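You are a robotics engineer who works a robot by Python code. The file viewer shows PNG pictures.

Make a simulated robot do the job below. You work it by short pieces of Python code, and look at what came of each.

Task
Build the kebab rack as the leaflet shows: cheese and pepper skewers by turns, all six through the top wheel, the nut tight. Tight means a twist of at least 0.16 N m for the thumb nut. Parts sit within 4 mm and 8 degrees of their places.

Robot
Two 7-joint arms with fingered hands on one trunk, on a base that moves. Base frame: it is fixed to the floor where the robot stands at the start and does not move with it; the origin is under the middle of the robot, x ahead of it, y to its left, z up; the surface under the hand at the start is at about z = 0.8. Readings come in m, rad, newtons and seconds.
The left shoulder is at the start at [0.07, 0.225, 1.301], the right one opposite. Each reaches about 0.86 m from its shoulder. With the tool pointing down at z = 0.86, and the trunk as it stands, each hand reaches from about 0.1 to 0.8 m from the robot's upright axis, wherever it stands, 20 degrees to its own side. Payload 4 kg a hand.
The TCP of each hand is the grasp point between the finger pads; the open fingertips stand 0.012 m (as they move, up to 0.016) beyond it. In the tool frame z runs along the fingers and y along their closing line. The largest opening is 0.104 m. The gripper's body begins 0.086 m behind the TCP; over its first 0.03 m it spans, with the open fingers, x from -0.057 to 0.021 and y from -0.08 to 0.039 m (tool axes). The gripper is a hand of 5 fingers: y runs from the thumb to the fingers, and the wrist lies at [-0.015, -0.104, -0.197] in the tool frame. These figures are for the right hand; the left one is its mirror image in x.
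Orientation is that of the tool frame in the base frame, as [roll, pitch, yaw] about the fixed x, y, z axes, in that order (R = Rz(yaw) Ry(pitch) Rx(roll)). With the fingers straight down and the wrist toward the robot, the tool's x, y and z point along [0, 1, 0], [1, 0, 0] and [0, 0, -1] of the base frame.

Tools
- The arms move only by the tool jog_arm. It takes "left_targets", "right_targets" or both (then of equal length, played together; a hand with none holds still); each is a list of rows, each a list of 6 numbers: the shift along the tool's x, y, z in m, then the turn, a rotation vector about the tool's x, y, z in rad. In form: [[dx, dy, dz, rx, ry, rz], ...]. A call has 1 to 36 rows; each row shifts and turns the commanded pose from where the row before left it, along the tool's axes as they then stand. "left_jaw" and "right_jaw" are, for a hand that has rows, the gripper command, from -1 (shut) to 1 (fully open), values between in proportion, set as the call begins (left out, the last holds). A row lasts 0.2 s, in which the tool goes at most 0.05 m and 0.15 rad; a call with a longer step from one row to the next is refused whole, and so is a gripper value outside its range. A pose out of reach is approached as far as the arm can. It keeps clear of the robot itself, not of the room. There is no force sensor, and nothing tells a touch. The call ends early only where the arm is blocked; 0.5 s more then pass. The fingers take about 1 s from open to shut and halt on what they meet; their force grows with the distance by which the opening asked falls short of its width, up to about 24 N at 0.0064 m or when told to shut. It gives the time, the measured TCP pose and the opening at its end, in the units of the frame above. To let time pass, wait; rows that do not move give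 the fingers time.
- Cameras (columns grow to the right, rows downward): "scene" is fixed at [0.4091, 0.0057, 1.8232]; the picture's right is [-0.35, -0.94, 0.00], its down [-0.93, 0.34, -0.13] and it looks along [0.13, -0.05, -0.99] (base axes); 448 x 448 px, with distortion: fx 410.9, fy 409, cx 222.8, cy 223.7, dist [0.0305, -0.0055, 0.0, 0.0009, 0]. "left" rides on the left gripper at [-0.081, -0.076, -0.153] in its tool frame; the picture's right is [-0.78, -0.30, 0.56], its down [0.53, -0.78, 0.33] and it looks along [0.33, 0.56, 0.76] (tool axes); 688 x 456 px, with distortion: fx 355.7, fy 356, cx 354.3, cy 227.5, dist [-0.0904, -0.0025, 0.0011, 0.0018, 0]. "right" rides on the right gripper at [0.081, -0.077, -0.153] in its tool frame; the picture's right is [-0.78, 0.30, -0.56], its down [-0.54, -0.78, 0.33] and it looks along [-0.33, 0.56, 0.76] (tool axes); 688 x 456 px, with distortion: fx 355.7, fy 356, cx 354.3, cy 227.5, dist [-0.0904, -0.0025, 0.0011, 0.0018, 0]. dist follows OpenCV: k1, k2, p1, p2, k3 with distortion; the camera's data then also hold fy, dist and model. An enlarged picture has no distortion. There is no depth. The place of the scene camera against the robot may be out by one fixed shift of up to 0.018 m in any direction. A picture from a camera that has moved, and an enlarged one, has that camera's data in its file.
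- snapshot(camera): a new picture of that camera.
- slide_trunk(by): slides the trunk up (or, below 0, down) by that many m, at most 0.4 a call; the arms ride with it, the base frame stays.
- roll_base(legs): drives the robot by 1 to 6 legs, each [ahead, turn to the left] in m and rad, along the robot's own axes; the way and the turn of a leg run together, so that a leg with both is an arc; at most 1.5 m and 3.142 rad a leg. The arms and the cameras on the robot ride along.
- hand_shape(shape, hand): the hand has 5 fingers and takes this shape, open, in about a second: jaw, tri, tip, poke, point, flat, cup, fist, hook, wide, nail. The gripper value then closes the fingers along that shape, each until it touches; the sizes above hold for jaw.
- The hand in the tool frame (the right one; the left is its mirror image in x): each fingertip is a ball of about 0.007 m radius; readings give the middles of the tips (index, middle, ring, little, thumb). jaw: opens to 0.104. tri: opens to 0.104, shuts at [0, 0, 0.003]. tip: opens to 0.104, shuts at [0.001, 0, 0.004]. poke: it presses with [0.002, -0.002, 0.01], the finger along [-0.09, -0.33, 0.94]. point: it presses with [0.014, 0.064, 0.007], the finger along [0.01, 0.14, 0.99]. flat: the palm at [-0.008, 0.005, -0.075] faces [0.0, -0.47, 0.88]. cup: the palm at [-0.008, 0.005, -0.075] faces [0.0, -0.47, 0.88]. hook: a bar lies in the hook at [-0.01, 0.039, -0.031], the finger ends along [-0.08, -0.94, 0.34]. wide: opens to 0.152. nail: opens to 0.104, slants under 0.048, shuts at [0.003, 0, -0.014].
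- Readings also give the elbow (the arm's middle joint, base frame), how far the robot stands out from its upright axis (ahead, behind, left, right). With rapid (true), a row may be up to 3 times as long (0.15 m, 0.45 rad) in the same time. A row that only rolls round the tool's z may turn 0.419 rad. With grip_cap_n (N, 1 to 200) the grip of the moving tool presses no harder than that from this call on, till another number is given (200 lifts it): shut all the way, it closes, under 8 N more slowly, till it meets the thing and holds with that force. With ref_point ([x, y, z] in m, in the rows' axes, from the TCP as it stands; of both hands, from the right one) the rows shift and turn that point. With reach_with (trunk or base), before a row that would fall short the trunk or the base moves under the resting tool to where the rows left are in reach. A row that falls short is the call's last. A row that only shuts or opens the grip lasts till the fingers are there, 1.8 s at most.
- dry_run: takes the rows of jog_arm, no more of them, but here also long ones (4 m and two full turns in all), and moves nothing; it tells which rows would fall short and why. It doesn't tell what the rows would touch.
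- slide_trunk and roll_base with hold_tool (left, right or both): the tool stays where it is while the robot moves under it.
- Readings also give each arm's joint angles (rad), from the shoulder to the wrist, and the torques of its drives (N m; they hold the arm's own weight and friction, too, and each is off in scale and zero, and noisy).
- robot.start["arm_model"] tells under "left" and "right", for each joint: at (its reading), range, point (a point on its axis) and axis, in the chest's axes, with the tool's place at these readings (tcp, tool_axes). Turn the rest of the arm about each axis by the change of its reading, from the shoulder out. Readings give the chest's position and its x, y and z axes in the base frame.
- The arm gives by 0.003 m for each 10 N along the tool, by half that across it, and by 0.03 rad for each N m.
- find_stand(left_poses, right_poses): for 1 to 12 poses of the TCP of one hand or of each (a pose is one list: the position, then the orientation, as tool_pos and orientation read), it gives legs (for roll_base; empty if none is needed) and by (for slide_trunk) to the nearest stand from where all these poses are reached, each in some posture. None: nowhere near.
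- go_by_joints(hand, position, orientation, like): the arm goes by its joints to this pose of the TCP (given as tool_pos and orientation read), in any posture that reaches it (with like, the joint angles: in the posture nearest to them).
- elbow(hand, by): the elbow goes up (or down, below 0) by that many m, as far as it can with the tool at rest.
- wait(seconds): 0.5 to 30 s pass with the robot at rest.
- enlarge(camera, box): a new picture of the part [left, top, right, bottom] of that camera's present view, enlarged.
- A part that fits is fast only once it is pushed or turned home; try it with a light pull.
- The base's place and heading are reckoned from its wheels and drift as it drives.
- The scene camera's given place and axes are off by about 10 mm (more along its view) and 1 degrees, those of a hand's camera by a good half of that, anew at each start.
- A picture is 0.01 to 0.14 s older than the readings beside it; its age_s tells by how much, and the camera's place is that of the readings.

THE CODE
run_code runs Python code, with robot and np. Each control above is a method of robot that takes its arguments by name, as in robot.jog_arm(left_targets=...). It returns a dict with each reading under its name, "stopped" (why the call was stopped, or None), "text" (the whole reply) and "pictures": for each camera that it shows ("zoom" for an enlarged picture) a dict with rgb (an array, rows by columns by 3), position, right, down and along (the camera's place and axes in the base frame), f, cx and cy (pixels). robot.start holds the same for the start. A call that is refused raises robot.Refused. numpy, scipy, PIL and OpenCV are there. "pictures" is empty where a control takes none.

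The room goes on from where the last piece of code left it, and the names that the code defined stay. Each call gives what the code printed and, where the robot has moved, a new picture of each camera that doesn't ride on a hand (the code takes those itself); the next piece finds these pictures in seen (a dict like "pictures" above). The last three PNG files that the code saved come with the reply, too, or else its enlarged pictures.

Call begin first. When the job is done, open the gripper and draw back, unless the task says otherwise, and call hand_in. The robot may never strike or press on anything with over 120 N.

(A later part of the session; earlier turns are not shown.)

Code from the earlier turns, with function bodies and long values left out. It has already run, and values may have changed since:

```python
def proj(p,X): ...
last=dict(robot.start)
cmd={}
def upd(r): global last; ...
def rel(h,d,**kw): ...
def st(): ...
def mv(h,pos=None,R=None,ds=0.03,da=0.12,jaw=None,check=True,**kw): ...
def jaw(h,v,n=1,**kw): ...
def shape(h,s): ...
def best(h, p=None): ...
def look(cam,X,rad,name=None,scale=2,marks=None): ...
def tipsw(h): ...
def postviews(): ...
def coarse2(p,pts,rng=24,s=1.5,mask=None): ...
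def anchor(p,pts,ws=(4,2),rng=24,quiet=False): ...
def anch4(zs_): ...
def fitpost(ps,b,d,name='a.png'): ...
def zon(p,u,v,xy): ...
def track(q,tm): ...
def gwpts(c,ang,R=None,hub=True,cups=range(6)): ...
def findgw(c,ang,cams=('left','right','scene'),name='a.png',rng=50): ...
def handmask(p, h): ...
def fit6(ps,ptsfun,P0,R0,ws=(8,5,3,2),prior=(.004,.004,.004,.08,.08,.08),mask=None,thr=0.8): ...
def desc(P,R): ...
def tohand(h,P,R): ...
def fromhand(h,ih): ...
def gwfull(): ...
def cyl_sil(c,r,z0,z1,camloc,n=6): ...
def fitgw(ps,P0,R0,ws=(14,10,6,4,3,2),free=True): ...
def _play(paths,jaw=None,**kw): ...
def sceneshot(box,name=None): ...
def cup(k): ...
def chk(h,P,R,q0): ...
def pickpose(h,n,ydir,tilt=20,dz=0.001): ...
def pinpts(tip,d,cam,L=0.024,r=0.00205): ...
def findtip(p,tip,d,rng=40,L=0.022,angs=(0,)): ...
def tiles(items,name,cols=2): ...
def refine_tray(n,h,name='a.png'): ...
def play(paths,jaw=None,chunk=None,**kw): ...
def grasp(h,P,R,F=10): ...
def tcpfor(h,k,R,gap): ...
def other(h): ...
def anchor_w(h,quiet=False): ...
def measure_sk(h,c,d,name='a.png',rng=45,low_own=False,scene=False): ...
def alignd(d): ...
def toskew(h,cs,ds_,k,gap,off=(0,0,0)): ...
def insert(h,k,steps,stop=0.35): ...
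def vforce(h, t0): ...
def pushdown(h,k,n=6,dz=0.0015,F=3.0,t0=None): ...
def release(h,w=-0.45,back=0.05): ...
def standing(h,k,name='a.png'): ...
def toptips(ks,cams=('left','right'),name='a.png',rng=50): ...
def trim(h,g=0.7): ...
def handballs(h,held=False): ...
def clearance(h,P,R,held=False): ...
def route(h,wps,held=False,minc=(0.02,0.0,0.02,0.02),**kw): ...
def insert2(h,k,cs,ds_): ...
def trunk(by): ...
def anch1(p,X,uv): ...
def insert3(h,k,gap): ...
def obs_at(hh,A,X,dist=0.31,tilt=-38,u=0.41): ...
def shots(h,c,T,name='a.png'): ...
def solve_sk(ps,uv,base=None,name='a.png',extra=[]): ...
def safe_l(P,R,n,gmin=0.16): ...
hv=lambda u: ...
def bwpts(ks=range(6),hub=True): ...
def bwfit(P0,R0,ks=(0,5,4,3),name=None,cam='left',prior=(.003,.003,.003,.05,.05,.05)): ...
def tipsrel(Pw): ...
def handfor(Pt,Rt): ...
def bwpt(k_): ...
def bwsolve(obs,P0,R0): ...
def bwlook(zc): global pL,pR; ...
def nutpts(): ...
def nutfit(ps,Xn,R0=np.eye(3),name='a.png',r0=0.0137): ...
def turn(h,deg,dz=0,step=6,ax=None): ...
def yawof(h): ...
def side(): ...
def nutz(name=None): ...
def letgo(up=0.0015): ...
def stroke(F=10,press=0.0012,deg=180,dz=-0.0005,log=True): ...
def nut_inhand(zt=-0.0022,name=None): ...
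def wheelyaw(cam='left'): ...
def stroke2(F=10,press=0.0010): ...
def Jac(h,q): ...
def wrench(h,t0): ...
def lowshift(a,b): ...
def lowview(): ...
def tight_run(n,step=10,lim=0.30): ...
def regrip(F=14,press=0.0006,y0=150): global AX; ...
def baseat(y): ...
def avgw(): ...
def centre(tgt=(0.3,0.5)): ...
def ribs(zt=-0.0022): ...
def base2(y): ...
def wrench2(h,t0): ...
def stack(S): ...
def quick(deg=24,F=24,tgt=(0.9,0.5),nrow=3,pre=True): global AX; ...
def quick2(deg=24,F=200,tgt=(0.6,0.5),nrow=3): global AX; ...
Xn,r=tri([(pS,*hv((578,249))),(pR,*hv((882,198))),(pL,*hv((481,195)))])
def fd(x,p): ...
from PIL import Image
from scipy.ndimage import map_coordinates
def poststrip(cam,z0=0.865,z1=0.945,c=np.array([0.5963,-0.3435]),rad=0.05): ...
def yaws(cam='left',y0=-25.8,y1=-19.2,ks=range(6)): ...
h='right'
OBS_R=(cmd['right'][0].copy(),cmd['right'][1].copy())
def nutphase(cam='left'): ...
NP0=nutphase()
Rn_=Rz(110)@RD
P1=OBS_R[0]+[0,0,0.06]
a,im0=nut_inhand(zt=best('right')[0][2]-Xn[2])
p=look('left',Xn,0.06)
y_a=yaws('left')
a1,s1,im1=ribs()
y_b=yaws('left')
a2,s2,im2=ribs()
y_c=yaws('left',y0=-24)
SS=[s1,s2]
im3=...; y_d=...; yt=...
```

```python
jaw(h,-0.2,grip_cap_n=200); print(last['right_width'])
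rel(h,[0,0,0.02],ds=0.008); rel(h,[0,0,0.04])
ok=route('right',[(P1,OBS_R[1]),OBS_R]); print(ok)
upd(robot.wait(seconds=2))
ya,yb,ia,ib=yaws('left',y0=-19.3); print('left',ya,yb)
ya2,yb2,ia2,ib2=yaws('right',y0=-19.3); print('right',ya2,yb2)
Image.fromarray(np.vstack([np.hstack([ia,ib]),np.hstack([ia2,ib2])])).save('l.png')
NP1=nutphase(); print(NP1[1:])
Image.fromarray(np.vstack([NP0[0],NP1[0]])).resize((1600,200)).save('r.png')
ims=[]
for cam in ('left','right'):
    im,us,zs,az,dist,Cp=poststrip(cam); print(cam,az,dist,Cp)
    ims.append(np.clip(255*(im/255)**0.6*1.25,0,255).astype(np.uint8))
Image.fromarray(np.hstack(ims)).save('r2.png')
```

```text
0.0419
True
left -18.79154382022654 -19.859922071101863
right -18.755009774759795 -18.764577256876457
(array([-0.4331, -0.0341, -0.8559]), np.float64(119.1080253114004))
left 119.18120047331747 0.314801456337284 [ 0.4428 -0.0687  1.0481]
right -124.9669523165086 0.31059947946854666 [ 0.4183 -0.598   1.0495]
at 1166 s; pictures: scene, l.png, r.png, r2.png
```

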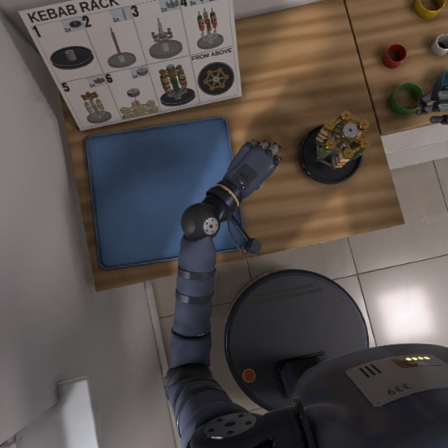

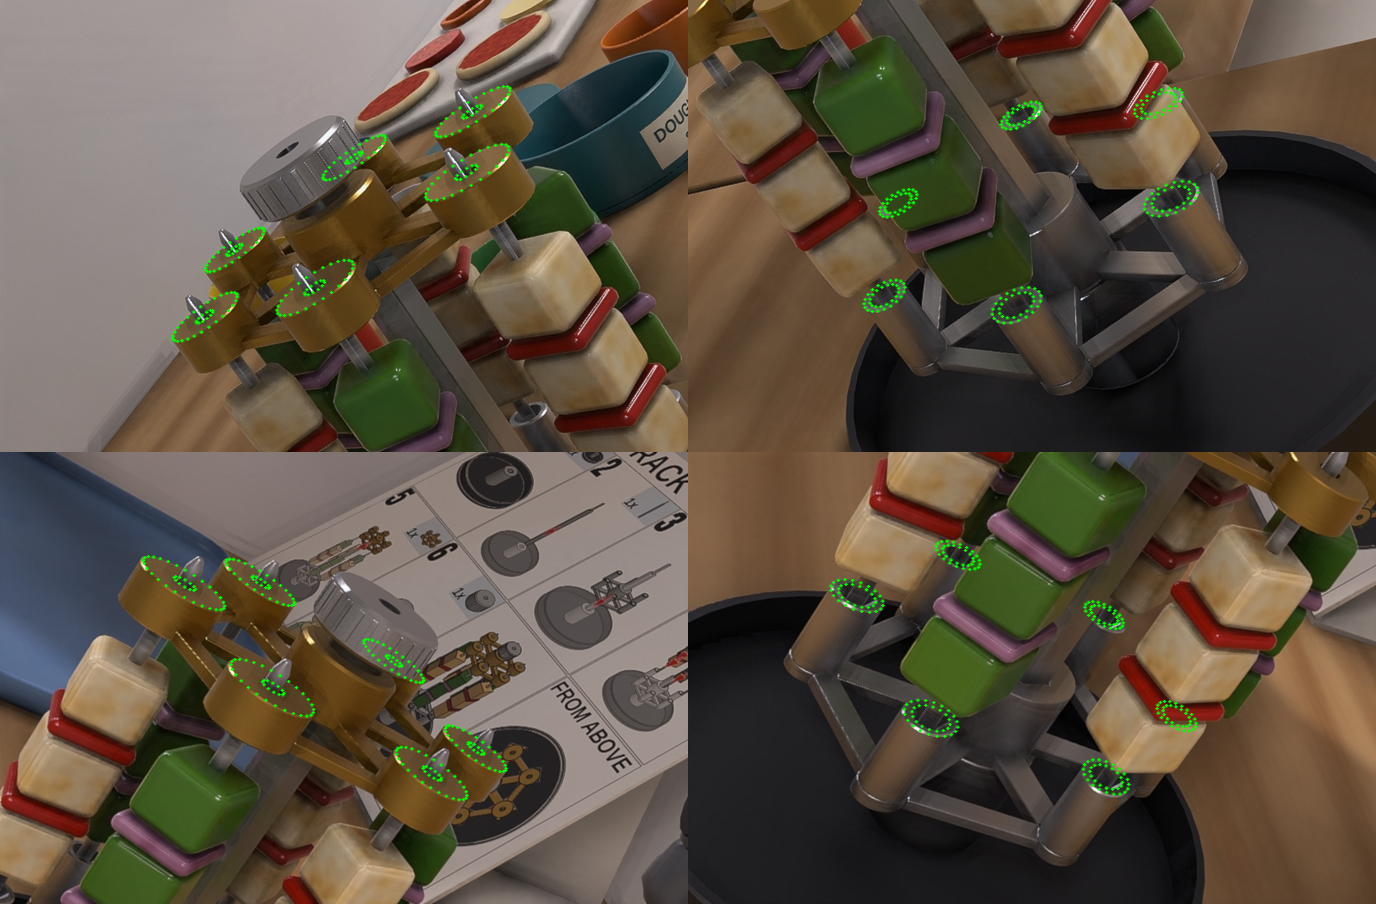

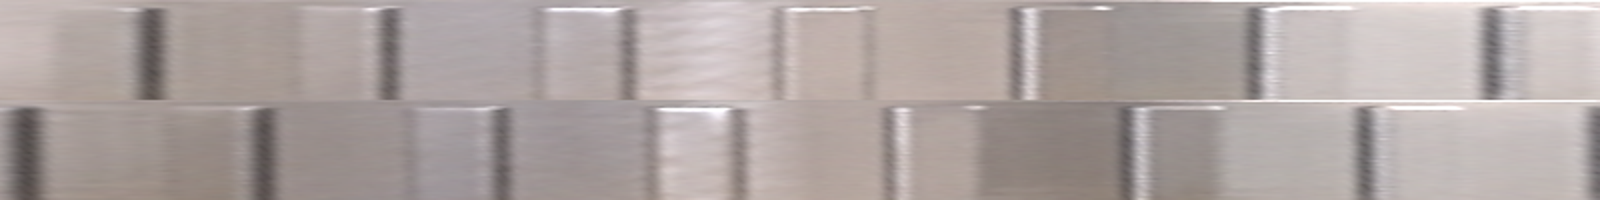

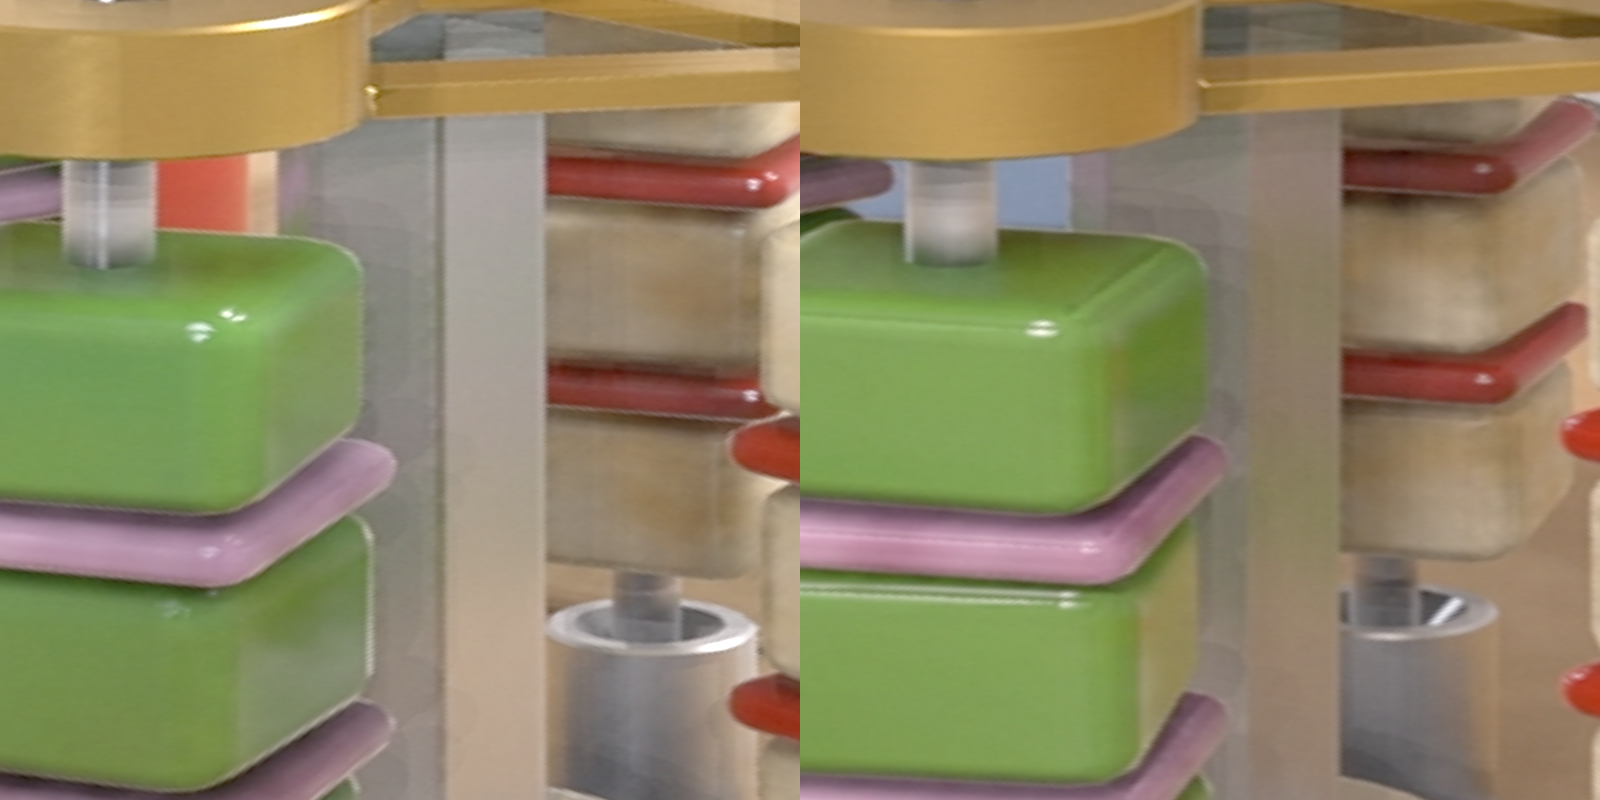

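```python
def skstrip(cam,k,yaw=-19.1,c0=np.array([0.5965,-0.3432]),z0=0.855,z1=0.975):
    a=np.radians(yaw+60*k); c=c0+0.042*np.array([np.cos(a),np.sin(a)])
    q=look(cam,np.array([c[0],c[1],(z0+z1)/2]),0.065)
    Cp=np.array(q['position']); d=Cp[:2]-c; d/=np.linalg.norm(d); t=np.array([-d[1],d[0]])
    us=np.arange(-0.02,0.02,0.000125); zs=np.arange(z1,z0,-0.000125)
    U_,Z_=np.meshgrid(us,zs); P=np.stack([c[0]+t[0]*U_,c[1]+t[1]*U_,Z_],-1).reshape(-1,3); U=proj(q,P)
    im=np.stack([map_coordinates(q['rgb'][...,j].astype(float),[U[:,1],U[:,0]],order=1).reshape(len(zs),len(us)) for j in range(3)],-1)
    im=np.clip(255*(im/255)**0.7*1.15,0,255).astype(np.uint8)
    az=np.degrees(np.arctan2(d[1],d[0]))
    # expected square outline (spoke-aligned) at the level of the lower slice
    import cv2
    im=np.ascontiguousarray(im)
    for zz in (0.8905,0.9145):
        Q=[np.r_[c+0.011*np.sqrt(2)*np.array([np.cos(a+np.pi/4+j*np.pi/2),np.sin(a+np.pi/4+j*np.pi/2)]),zz] for j in range(4)]
        pp=[]
        for X in Q:
            r=X-Cp; s=((np.r_[c,0]-Cp)[:2]@d)/(r[:2]@d); Y=Cp+s*r; pp.append((int(((Y[:2]-c)@t+0.02)/0.000125),int((z1-Y[2])/0.000125)))
        for j in range(4): cv2.line(im,pp[j],pp[(j+1)%4],(0,255,255),1)
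    cv2.putText(im,f'k{k} {cam[0]} {((az-np.degrees(a)+180)%360-180):.0f}',(5,20),cv2.FONT_HERSHEY_SIMPLEX,0.7,(255,255,255),2)
    return im
Image.fromarray(np.hstack([skstrip('left',k) for k in (1,2,3,4)])).save('l.png')
Image.fromarray(np.hstack([skstrip('right',k) for k in (3,4,5,0)])).save('r.png')
```

```text
at 1166 s; pictures: l.png, r.png
```

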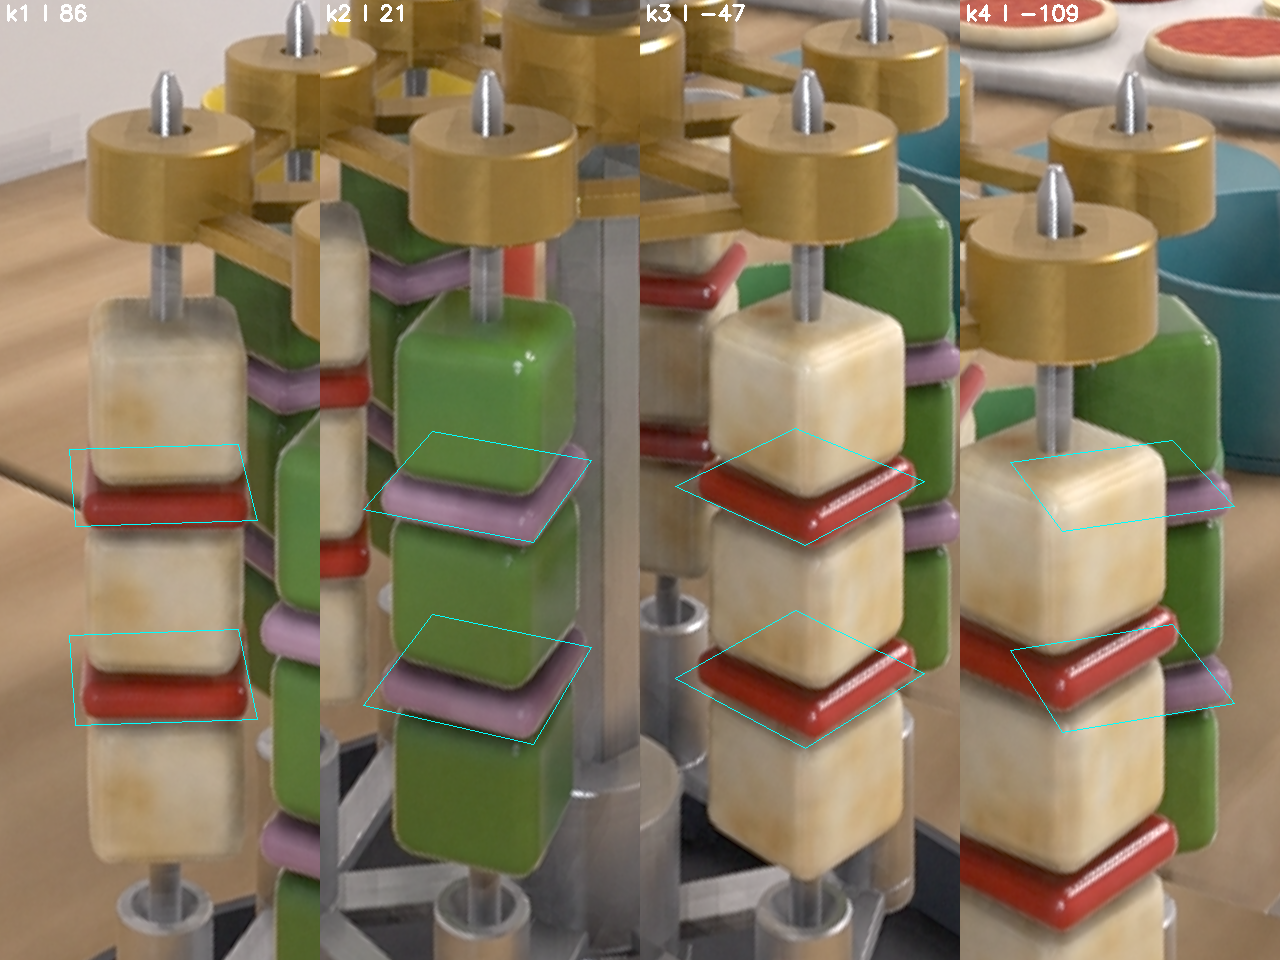

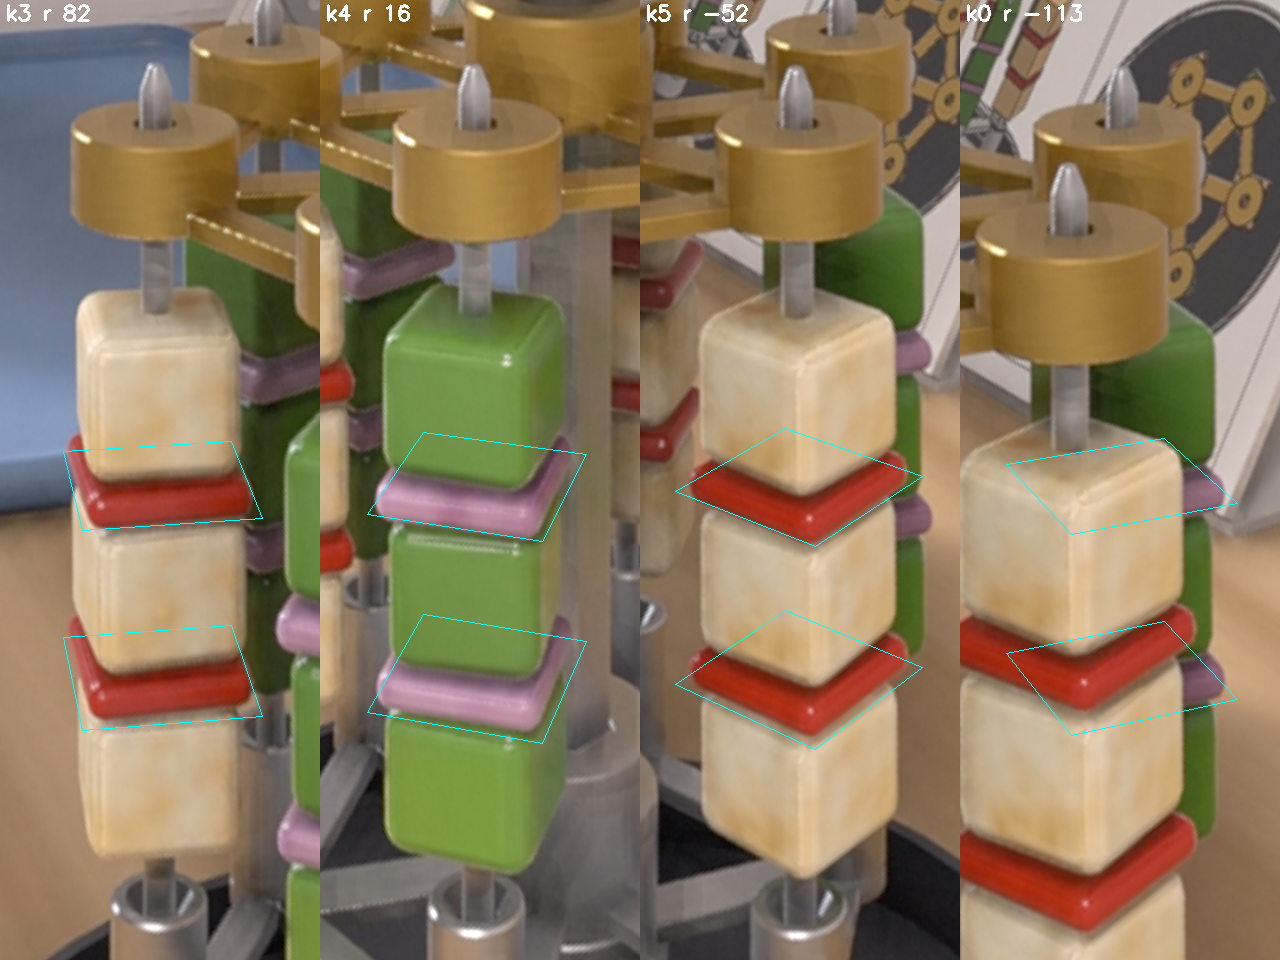

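```python
Pl,Rl=cmd['left']; Pr,Rr_=cmd['right']
print(safe_l(Pl-Rl[:,2]*0.04+[0,0.01,0.03],Rl,3))
print(route('right',[(Pr-Rr_[:,2]*0.04+[0,-0.01,0.04],Rr_)]))
shape('left','jaw'); shape('right','jaw')
jaw('left',1); jaw('right',1,grip_cap_n=200)
upd(robot.wait(seconds=5)); st()
print(clearance('left',*cmd['left']),clearance('right',*cmd['right']))
ya,yb,ia,ib=yaws('left',y0=-19); ya2,yb2,ia2,ib2=yaws('right',y0=-19); print(ya,yb,ya2,yb2)
NP2=nutphase()
qa=look('left',[0.5965,-0.3433,0.895],0.105); qb=look('right',[0.5965,-0.3433,0.895],0.105)
Image.fromarray(np.hstack([qa['rgb'],qb['rgb']])).save('l.png')
a=robot.enlarge(camera='scene',box=[40,0,448,320]); Image.fromarray(a['pictures']['zoom']['rgb']).resize((1000,784),Image.LANCZOS).save('r.png')
q=look('left',Xn-[0,0,0.008],0.035); Image.fromarray(q['rgb']).save('r2.png')
```

```text
True
True
left [ 0.5795 -0.1439  1.0406] err [-0.6523  0.0012 -2.4006] [0.1786 0.096  0.0947] w 0.1038 
   q [0.04, 0.349, -0.131, 2.077, 1.183, -0.922, -0.705] elb [0.2345, 0.1654, 1.001]
right [ 0.5595 -0.5372  1.0518] err [-1.7586  2.4556 -1.2006] [ 0.1998  0.3491 -0.4448] w 0.1028 
   q [0.367, 1.112, -0.457, 1.463, 2.512, -1.019, -1.532] elb [0.1489, -0.6883, 1.1725]
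t 1176.5 chest [0.0877, -0.1523, 1.3109] [0.0882, -0.1522, -0.152] [0.589, 0.27, 0.402, 0.587]
[0.1322 0.1916 0.2082 0.2893] [0.1439 0.2016 0.812  1.    ]
-18.685563110916046 -19.7566307473773 -18.752262741116834 -19.62199378087285
at 1177 s; pictures: scene, l.png, r.png, r2.png
```

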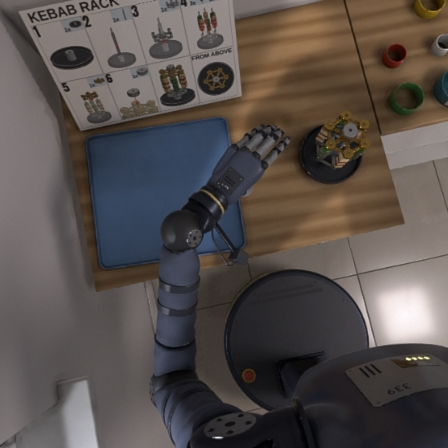

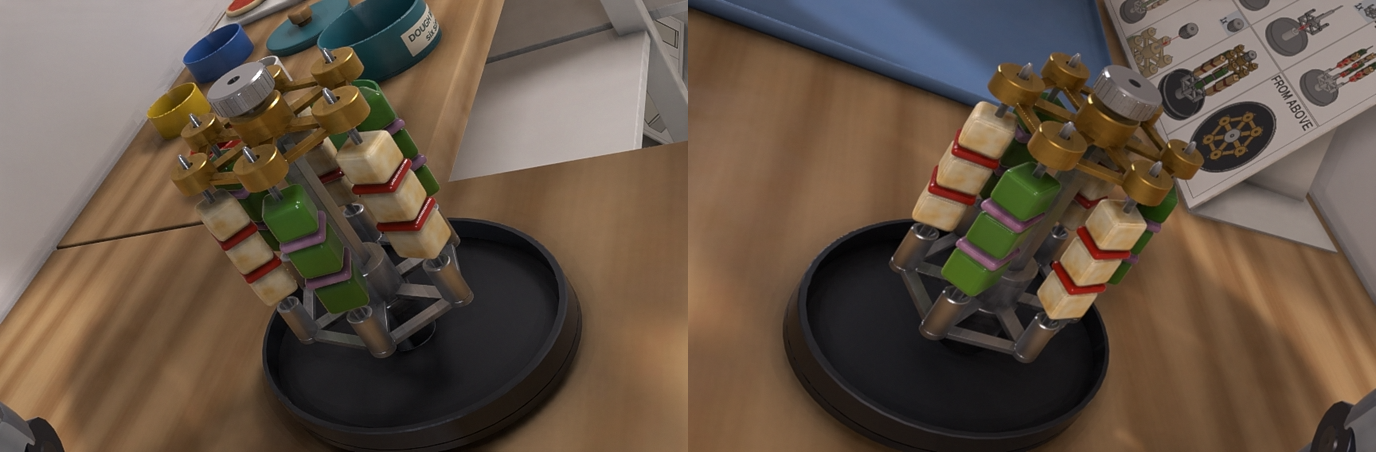

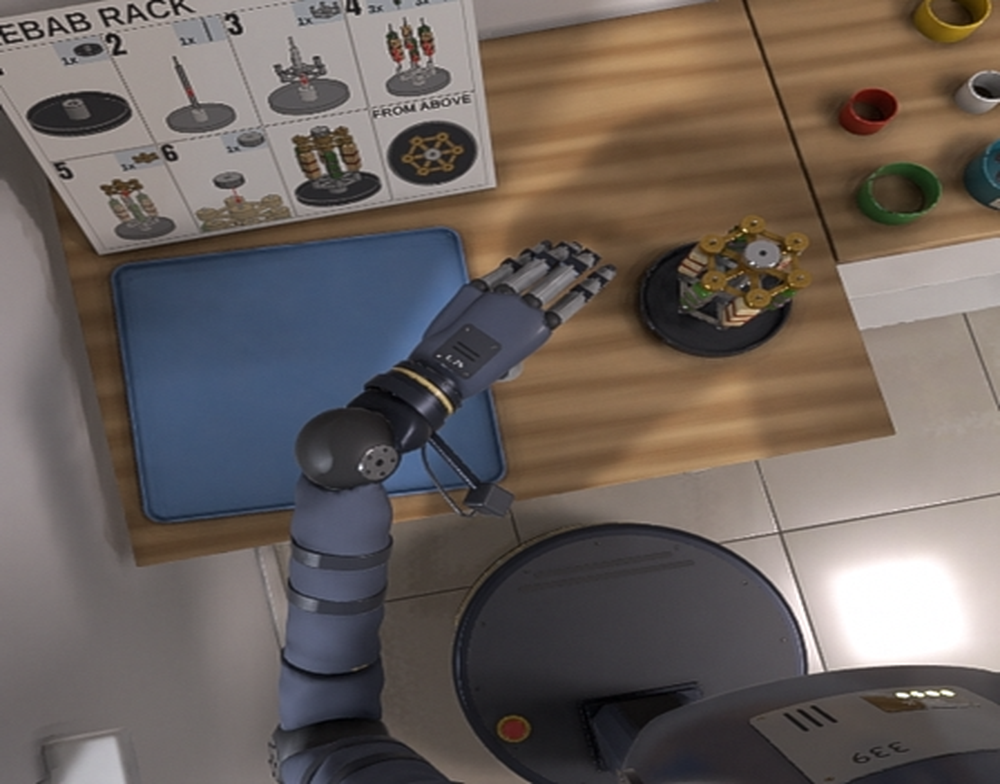

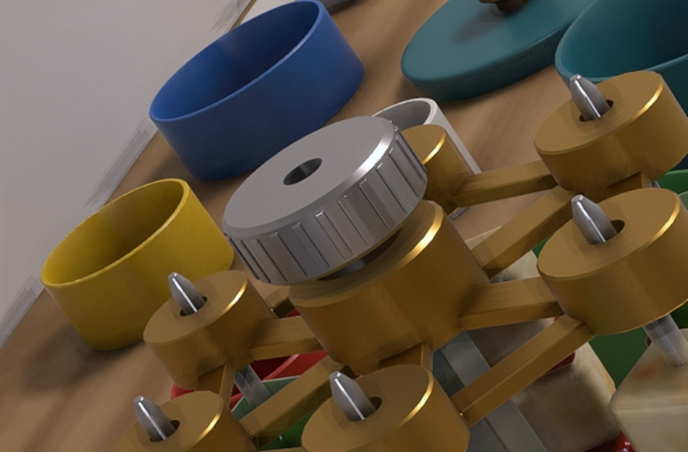

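Request:
hand_in()

```text
Handed in.
```

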